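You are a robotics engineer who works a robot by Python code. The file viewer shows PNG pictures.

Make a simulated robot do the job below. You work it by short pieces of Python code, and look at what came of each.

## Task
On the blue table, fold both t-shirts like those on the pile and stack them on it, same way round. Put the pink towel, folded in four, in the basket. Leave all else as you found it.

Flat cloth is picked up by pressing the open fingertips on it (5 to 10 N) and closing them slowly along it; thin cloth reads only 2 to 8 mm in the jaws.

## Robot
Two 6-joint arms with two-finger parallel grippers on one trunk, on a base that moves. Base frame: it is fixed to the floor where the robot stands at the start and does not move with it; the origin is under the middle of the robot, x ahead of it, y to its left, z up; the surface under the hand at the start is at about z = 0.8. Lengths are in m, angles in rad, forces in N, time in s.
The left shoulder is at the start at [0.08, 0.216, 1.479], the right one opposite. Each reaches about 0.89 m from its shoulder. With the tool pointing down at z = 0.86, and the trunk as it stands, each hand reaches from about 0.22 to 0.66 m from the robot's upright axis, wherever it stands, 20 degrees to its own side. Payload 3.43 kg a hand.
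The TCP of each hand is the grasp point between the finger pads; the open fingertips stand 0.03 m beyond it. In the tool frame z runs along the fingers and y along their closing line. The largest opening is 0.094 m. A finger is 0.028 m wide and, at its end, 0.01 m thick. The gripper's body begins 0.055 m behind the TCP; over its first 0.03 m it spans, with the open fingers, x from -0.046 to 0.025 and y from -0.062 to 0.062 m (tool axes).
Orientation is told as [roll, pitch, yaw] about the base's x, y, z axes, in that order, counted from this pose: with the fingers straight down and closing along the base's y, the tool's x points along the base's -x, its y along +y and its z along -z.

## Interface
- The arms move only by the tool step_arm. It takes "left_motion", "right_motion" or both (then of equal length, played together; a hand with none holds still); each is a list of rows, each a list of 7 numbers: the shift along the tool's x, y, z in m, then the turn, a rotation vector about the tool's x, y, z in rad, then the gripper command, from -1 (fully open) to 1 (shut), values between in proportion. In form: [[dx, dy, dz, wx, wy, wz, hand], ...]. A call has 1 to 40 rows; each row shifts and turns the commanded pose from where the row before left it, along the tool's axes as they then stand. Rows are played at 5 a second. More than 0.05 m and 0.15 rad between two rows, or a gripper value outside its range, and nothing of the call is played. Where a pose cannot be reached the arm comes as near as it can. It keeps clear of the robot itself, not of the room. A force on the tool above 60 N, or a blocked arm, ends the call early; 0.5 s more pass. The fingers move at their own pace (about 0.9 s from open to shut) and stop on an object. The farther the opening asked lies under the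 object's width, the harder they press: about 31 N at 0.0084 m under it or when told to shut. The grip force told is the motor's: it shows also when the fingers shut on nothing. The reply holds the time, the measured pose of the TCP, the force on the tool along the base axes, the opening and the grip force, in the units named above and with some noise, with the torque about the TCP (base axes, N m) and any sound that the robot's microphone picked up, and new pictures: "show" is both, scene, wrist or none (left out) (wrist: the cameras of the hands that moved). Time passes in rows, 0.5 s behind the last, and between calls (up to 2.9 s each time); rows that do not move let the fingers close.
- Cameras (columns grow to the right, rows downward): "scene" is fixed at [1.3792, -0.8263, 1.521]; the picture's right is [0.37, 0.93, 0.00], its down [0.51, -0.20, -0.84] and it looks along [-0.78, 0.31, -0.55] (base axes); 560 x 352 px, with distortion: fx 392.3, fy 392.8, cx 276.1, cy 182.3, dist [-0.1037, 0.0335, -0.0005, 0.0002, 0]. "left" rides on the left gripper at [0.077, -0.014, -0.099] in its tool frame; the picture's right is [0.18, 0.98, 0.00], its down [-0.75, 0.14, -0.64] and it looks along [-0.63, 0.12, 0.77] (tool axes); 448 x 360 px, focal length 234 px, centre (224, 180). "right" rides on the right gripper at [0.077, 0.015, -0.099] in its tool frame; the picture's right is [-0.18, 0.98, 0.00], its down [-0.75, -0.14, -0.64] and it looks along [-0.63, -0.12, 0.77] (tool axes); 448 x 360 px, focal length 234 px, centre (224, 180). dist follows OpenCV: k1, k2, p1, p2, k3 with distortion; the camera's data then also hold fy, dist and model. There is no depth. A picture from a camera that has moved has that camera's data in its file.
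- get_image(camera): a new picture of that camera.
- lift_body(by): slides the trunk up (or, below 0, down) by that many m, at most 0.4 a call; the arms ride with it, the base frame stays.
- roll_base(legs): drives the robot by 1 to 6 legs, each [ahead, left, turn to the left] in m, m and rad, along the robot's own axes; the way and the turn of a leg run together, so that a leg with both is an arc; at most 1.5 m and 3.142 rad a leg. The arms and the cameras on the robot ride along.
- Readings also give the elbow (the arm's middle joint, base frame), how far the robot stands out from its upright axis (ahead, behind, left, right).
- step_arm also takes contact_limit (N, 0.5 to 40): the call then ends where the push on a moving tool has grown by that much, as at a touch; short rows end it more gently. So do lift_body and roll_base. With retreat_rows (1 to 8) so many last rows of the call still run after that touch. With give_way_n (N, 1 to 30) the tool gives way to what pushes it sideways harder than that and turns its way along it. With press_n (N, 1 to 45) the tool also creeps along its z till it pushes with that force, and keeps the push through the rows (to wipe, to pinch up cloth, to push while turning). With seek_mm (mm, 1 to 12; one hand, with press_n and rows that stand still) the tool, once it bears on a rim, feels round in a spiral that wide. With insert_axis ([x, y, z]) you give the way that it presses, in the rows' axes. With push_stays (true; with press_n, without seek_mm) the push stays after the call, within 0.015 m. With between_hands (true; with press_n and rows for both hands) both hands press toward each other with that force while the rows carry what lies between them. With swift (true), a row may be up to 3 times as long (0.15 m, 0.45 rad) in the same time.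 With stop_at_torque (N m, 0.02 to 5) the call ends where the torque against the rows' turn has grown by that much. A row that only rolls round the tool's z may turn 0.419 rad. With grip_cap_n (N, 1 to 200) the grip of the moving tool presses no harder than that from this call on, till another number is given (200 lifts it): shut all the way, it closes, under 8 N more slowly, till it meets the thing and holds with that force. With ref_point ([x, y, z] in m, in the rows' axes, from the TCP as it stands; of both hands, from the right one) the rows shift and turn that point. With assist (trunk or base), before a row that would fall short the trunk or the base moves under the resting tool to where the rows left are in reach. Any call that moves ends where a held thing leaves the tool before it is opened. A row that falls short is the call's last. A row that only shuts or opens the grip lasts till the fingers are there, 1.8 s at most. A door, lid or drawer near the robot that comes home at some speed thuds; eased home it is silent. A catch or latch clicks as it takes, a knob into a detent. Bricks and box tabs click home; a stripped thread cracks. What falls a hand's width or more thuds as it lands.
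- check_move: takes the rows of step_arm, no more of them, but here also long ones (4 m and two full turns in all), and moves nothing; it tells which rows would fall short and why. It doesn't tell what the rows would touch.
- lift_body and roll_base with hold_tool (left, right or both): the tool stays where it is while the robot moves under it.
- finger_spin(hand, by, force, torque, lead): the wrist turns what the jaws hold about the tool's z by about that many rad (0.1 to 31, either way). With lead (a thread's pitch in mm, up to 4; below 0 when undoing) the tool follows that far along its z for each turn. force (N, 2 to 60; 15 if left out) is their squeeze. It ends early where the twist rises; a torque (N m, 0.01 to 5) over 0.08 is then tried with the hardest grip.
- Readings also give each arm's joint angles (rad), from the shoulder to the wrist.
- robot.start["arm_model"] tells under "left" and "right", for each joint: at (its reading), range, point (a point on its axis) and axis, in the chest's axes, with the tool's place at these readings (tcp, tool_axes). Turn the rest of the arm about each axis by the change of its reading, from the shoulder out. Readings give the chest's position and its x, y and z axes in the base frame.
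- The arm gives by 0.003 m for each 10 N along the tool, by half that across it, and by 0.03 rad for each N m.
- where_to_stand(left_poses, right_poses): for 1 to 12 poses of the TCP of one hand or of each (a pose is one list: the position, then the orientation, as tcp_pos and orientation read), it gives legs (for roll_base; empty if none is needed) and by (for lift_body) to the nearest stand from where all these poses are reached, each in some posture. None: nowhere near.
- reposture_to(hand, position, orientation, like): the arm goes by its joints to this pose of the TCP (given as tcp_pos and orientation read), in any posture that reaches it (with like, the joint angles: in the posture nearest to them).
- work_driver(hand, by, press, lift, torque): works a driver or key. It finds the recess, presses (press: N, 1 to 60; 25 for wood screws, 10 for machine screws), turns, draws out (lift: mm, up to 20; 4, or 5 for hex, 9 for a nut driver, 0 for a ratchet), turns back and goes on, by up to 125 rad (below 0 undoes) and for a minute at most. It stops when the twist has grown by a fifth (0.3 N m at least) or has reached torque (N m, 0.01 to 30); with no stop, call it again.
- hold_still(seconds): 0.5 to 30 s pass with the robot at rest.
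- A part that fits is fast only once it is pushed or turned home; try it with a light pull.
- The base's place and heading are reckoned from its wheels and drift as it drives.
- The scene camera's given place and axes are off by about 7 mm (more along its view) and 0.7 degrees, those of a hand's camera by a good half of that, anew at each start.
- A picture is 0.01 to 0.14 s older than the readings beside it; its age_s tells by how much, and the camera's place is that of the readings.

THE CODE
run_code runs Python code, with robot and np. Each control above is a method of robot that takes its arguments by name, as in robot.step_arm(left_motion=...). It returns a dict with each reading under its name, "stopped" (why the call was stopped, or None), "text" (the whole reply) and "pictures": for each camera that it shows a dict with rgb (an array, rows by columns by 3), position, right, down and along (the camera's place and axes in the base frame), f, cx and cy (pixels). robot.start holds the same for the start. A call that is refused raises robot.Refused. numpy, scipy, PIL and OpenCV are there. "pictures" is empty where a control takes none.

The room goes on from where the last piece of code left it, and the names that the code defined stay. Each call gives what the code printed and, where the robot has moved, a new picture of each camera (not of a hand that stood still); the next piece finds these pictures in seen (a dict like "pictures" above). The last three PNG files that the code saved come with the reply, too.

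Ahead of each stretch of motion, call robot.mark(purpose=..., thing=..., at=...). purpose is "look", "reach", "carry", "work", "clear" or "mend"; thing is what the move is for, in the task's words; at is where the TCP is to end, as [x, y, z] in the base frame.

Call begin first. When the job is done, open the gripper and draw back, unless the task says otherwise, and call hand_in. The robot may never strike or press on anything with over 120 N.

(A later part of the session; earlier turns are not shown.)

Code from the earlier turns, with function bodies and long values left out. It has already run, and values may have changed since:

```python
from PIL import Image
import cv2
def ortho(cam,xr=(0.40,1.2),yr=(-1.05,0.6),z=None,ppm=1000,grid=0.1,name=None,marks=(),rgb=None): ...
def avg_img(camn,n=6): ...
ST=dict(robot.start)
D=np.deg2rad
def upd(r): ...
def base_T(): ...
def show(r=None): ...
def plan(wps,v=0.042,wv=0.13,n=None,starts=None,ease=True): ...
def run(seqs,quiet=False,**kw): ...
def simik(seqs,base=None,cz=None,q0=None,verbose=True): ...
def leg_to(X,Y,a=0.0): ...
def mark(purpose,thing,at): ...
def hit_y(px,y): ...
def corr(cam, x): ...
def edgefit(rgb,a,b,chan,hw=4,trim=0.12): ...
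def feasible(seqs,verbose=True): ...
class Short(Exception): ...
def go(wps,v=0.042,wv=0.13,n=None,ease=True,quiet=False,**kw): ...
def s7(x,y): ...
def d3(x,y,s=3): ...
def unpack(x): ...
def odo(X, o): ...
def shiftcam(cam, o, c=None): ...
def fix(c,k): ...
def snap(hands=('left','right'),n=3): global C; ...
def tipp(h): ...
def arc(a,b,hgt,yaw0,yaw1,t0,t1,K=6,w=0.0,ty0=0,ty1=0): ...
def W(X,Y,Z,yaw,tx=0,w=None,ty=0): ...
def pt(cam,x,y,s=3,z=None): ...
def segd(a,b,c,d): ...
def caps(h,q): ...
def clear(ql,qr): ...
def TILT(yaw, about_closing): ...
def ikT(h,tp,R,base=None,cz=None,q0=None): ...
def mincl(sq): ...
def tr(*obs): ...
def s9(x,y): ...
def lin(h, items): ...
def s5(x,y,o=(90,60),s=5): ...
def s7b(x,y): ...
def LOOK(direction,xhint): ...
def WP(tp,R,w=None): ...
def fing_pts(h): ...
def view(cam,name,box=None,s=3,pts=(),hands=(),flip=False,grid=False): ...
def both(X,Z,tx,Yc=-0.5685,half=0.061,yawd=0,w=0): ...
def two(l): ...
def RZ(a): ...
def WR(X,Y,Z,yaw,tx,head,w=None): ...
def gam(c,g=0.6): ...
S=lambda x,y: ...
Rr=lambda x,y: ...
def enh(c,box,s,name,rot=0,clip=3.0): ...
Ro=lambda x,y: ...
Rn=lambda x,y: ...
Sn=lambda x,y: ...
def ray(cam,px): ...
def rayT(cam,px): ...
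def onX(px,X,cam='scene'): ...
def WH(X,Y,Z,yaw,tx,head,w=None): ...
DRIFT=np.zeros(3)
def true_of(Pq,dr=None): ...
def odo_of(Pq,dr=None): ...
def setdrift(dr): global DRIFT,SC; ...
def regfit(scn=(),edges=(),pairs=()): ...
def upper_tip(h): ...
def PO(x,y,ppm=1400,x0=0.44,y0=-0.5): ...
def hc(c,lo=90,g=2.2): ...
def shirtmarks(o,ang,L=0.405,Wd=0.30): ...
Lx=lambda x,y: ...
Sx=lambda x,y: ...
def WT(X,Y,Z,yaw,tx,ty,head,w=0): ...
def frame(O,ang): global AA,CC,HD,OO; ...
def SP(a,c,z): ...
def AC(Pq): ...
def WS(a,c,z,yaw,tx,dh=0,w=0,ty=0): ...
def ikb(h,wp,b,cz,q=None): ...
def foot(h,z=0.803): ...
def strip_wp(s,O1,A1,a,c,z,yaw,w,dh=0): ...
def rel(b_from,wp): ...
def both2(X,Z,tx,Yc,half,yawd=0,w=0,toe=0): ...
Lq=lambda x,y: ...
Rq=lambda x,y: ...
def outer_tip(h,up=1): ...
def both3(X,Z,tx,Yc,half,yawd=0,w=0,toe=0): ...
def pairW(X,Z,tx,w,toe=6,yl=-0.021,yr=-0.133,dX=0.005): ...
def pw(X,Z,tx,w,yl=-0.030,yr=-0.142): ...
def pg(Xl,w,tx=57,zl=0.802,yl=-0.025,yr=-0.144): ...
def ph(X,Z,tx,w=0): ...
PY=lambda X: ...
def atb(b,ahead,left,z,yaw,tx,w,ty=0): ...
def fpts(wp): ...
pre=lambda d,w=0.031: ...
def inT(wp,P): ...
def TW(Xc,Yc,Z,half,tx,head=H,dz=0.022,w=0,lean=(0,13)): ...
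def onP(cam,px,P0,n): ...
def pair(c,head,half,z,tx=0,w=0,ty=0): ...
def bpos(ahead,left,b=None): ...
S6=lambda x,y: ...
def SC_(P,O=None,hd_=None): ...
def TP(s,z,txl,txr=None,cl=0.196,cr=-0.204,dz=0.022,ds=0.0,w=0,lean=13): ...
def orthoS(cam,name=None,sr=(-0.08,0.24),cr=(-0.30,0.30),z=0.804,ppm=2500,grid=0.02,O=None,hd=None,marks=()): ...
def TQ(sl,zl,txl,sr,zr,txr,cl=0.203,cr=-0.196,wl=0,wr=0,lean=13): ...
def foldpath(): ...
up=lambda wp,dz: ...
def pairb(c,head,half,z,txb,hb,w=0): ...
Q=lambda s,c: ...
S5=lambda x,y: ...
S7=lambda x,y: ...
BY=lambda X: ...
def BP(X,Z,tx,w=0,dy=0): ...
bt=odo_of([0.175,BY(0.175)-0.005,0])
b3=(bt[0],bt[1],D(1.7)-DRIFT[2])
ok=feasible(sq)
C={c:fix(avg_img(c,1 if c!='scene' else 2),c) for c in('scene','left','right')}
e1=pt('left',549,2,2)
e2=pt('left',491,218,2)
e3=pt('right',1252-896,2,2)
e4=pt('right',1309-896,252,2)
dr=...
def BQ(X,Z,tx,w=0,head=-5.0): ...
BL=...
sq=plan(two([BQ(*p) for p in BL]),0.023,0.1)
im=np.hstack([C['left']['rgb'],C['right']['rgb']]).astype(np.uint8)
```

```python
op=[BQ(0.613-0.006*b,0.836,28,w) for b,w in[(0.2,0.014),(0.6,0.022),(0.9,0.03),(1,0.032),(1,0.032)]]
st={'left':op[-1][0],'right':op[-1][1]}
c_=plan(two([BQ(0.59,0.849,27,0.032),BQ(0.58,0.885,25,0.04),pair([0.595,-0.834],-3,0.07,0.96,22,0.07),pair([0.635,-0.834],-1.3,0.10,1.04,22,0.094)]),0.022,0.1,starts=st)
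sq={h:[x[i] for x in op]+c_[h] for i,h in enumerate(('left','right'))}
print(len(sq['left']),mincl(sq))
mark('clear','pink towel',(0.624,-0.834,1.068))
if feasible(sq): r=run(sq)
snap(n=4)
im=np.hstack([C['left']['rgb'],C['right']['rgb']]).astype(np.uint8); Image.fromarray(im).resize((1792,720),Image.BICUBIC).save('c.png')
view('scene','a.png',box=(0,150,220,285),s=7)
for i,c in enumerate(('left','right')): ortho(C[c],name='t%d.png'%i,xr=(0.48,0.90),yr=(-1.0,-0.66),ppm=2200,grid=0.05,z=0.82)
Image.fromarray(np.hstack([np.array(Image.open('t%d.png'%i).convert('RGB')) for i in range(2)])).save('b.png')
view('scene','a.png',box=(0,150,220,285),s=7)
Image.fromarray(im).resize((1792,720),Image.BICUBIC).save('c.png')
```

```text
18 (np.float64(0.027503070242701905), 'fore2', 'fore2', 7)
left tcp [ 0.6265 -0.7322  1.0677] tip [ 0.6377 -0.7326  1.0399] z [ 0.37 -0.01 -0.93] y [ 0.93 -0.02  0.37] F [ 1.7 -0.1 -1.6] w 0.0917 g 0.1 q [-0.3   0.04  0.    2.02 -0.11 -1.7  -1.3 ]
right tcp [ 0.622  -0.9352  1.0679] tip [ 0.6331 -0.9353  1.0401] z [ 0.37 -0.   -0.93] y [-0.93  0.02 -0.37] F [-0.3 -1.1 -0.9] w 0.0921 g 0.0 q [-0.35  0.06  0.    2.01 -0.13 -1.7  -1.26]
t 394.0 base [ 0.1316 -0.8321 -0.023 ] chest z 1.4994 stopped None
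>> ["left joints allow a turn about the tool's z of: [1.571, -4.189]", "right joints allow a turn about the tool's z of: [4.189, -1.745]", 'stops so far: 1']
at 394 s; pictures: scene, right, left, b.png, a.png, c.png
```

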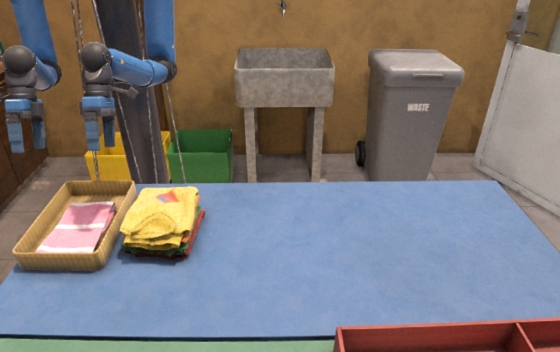

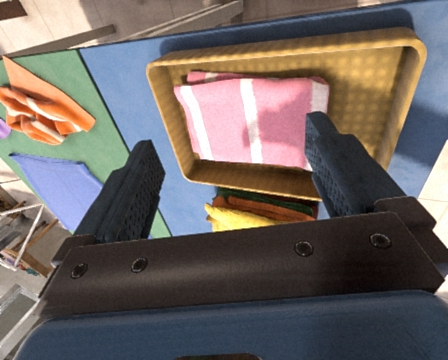

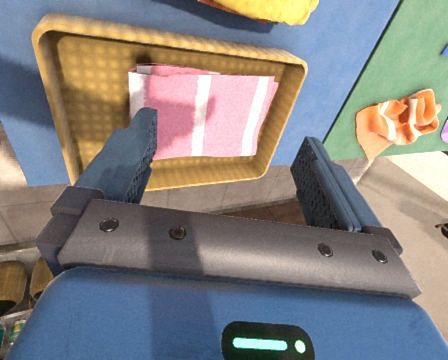

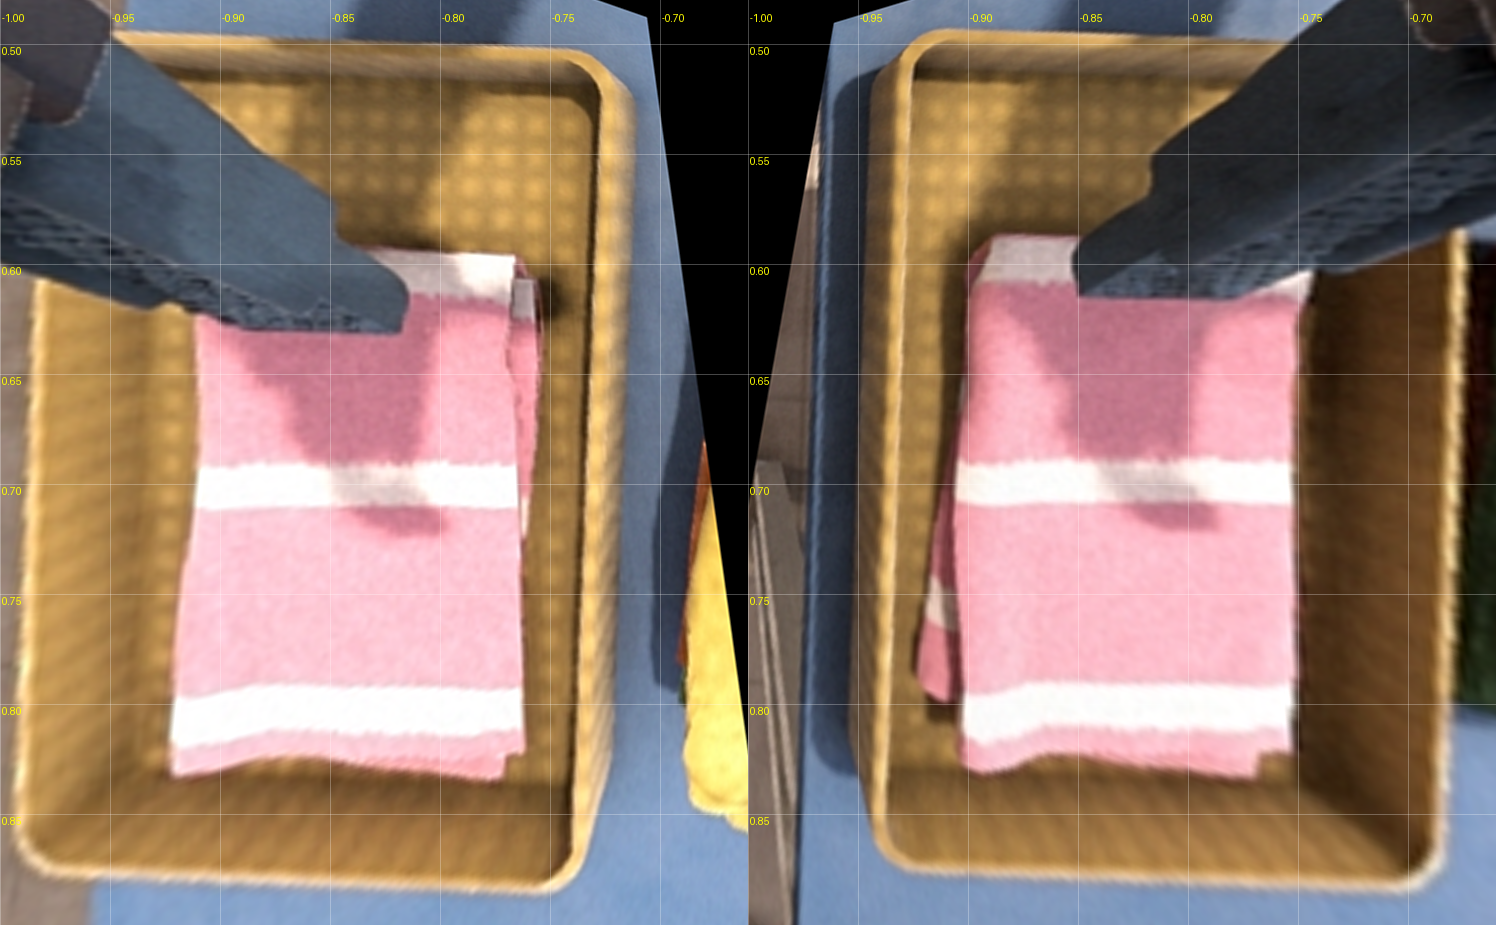

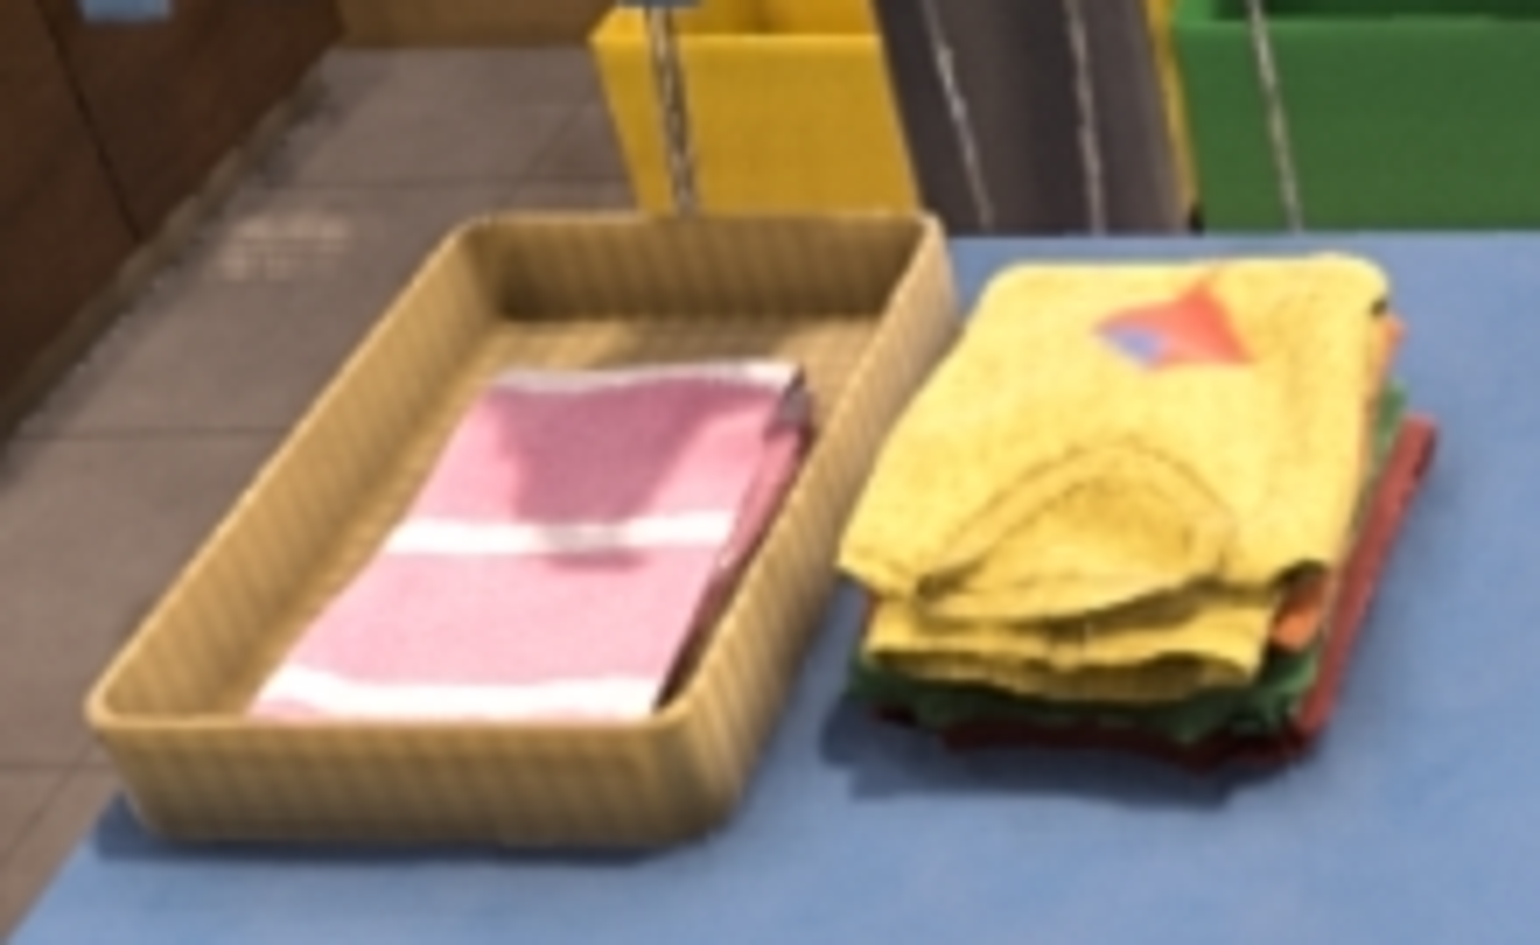

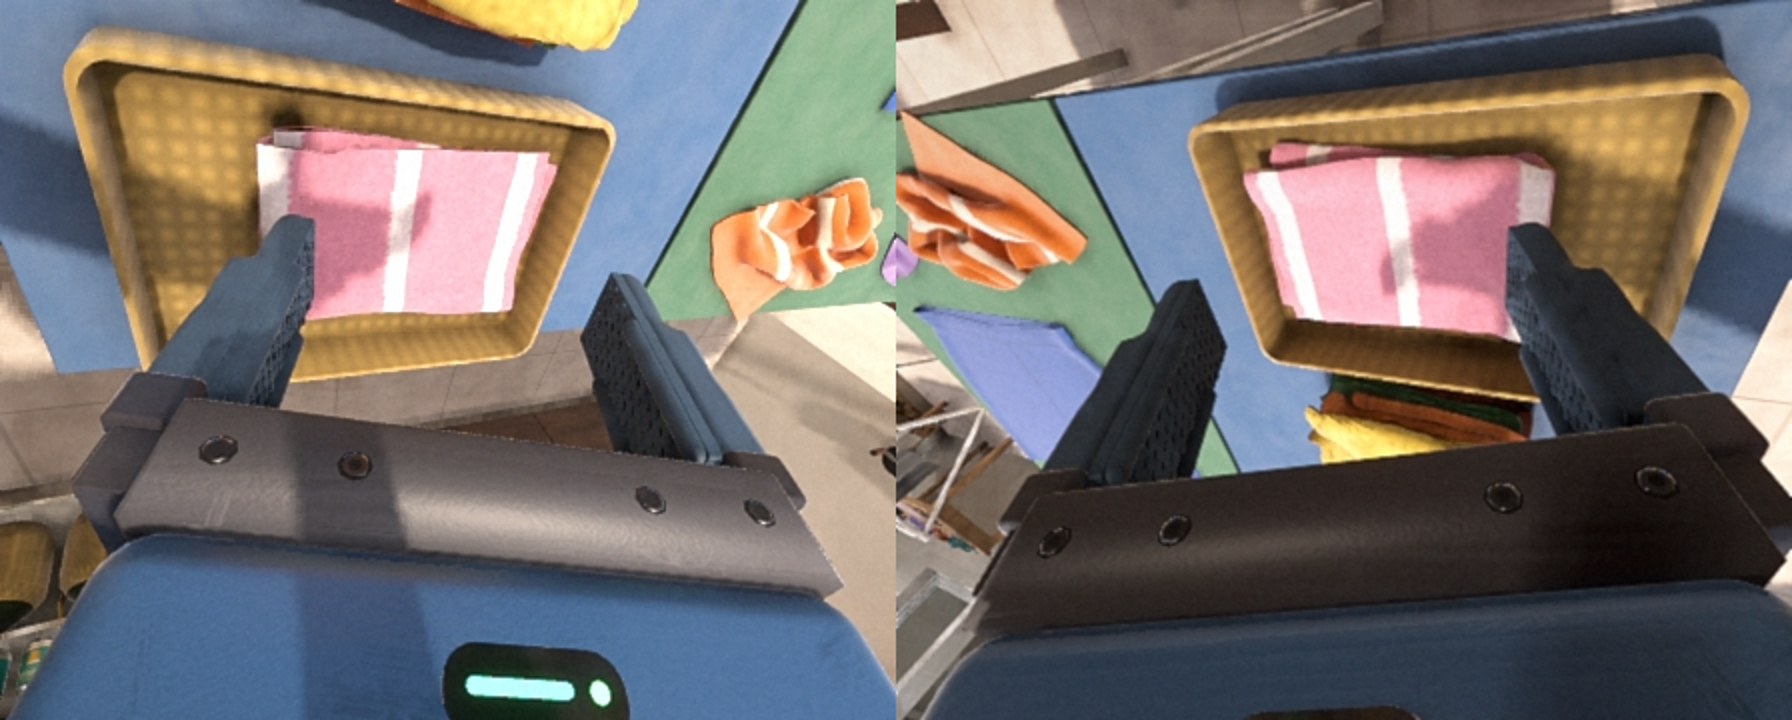

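```python
s0=np.asarray(robot.start['pictures']['scene']['rgb']).astype(np.uint8); s1=np.asarray(avg_img('scene',4)['rgb']).astype(np.uint8)
Image.fromarray(np.vstack([s0,s1])).resize((1120,1408),Image.BICUBIC).save('a.png')
crop=lambda s:np.array(Image.fromarray(s[165:285,0:220]).resize((1320,720),Image.BICUBIC))
Image.fromarray(np.vstack([crop(s0),crop(s1)])).save('b.png')
def shift(box):
    x0,y0,x1,y1=box; t=cv2.cvtColor(s0[y0:y1,x0:x1],cv2.COLOR_RGB2GRAY); m=6
    X0,Y0=max(x0-m,0),max(y0-m,0); r=cv2.matchTemplate(cv2.cvtColor(s1[Y0:y1+m,X0:x1+m],cv2.COLOR_RGB2GRAY),t,cv2.TM_CCOEFF_NORMED)
    _,v,_,l=cv2.minMaxLoc(r); return (l[0]+X0-x0,l[1]+Y0-y0,round(v,2))
for n,b in dict(basket=(10,252,104,274),pile_bottom=(150,250,196,262),box=(330,318,550,345),green_bin=(180,128,236,175),waste=(366,48,466,170)).items(): print(n,shift(b))
```

```text
basket (0, 0, 0.99)
pile_bottom (-2, -2, 0.66)
box (0, 0, 1.0)
green_bin (0, 0, 0.92)
waste (3, 0, 0.54)
at 394 s; pictures: a.png, b.png
```

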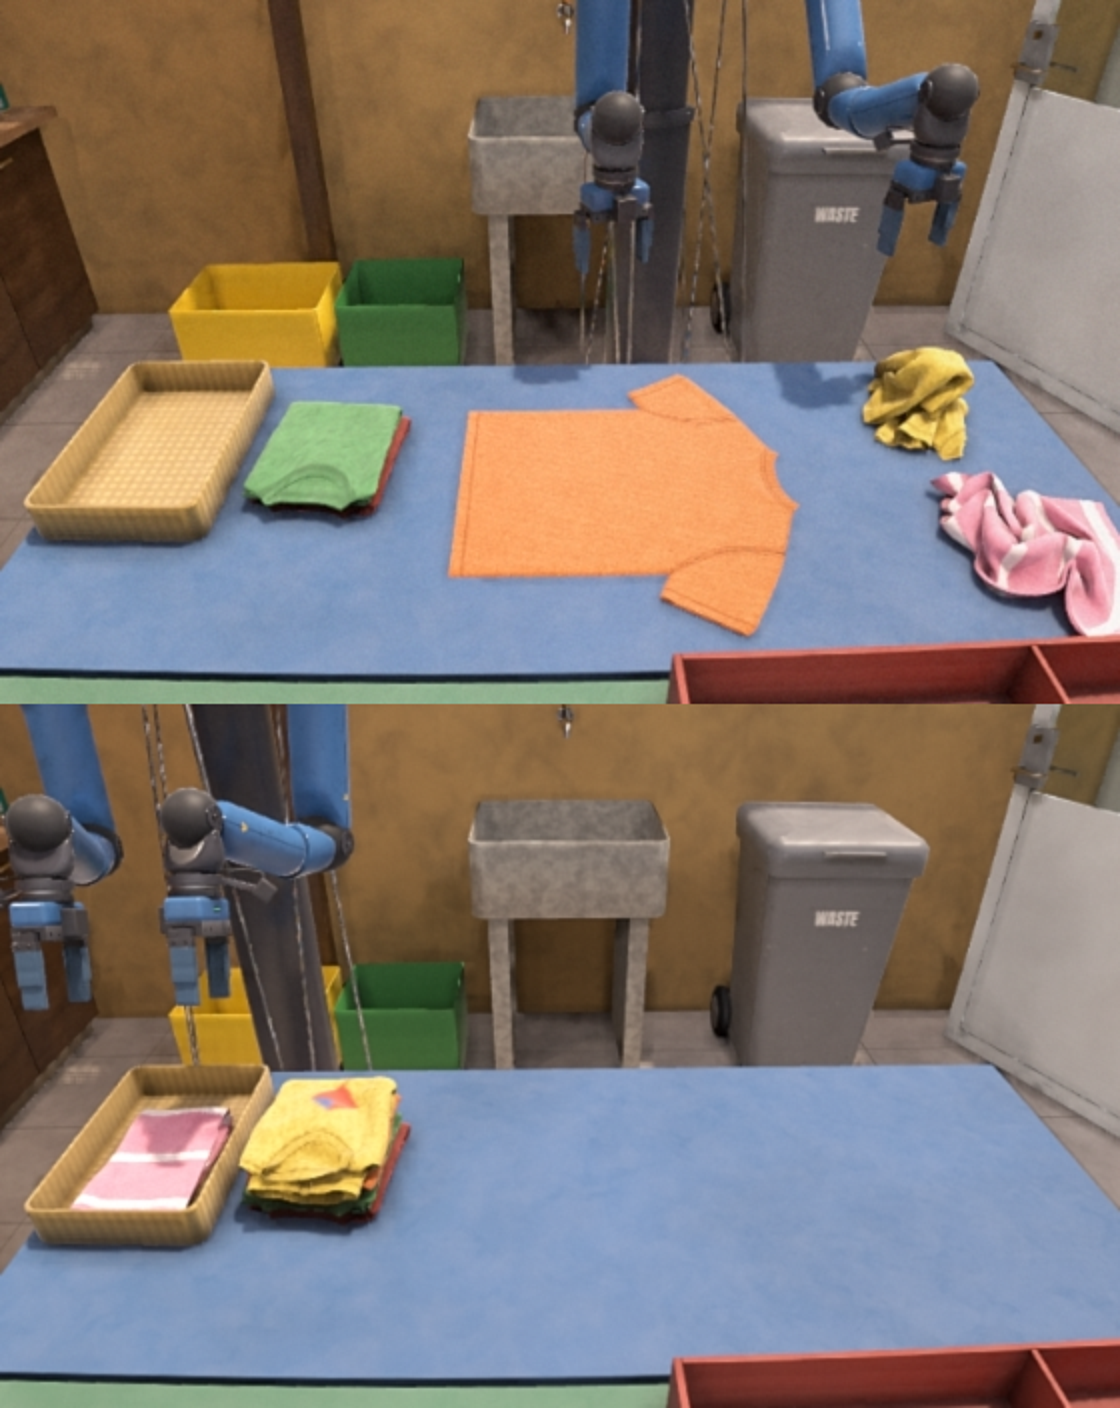

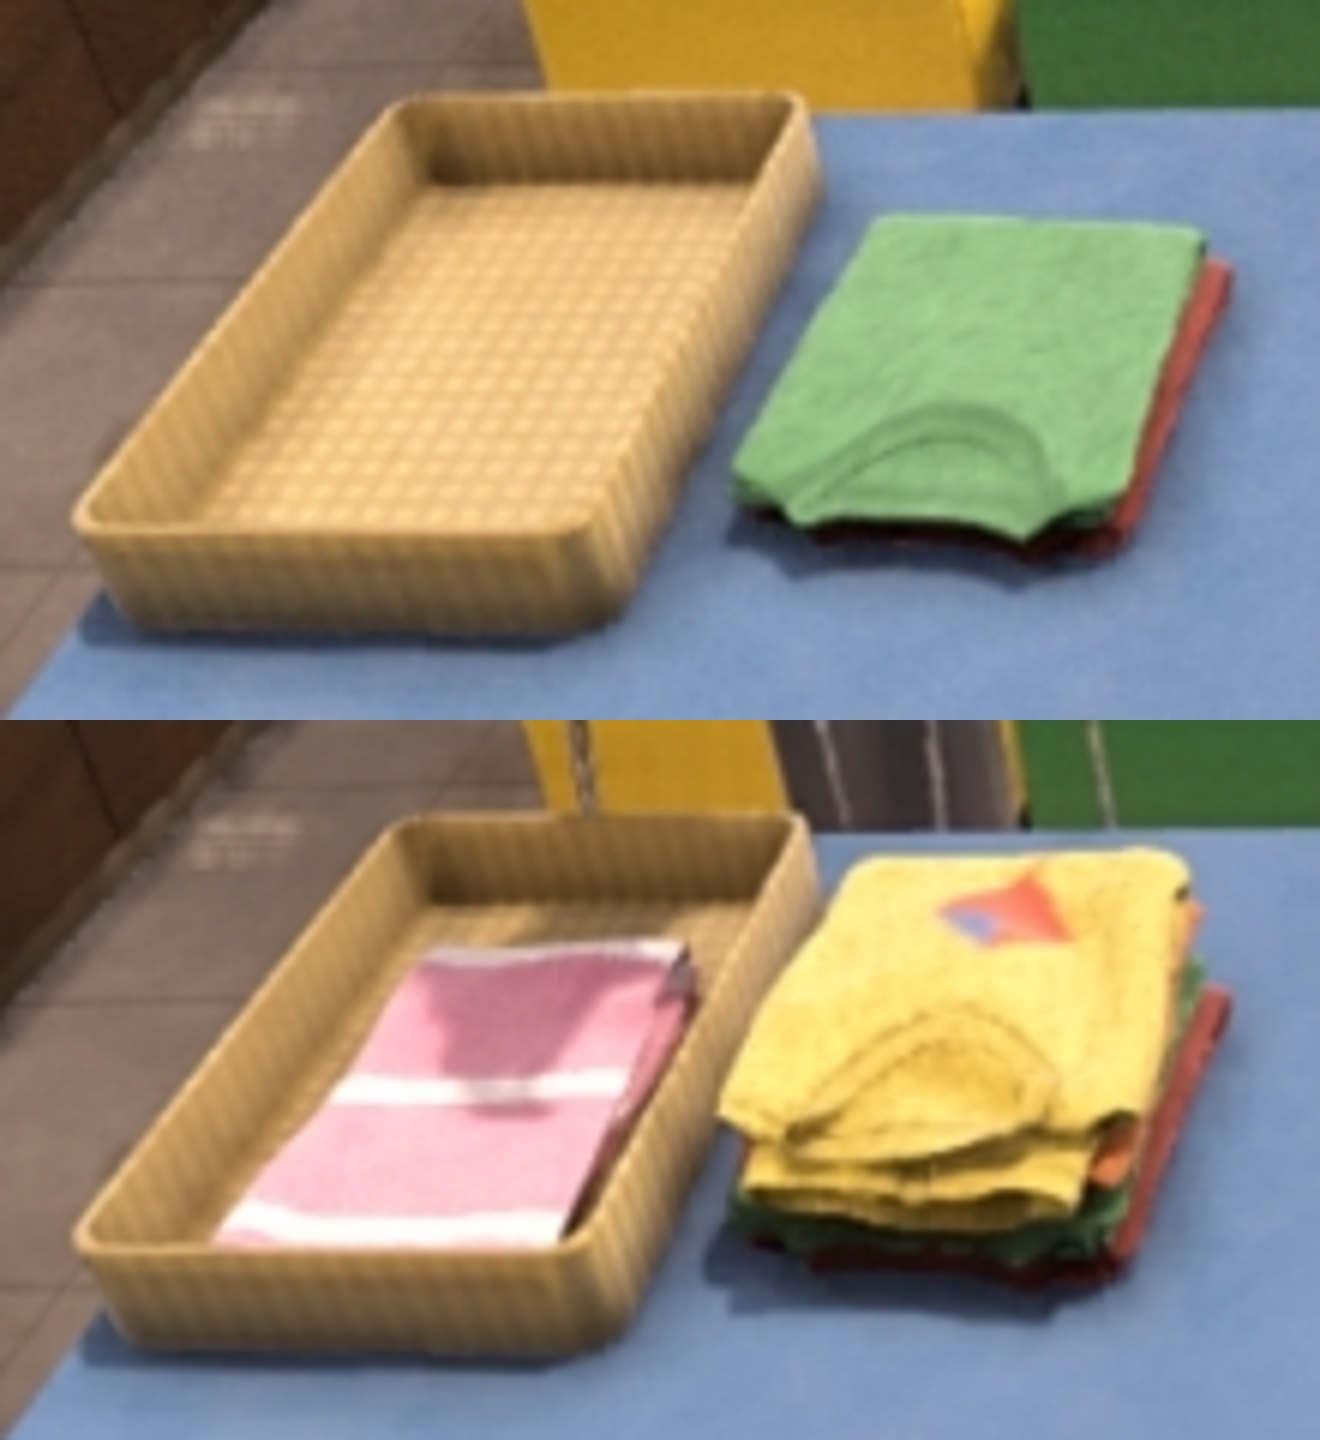

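Request:
hand_in()

```text
Handed in.
```

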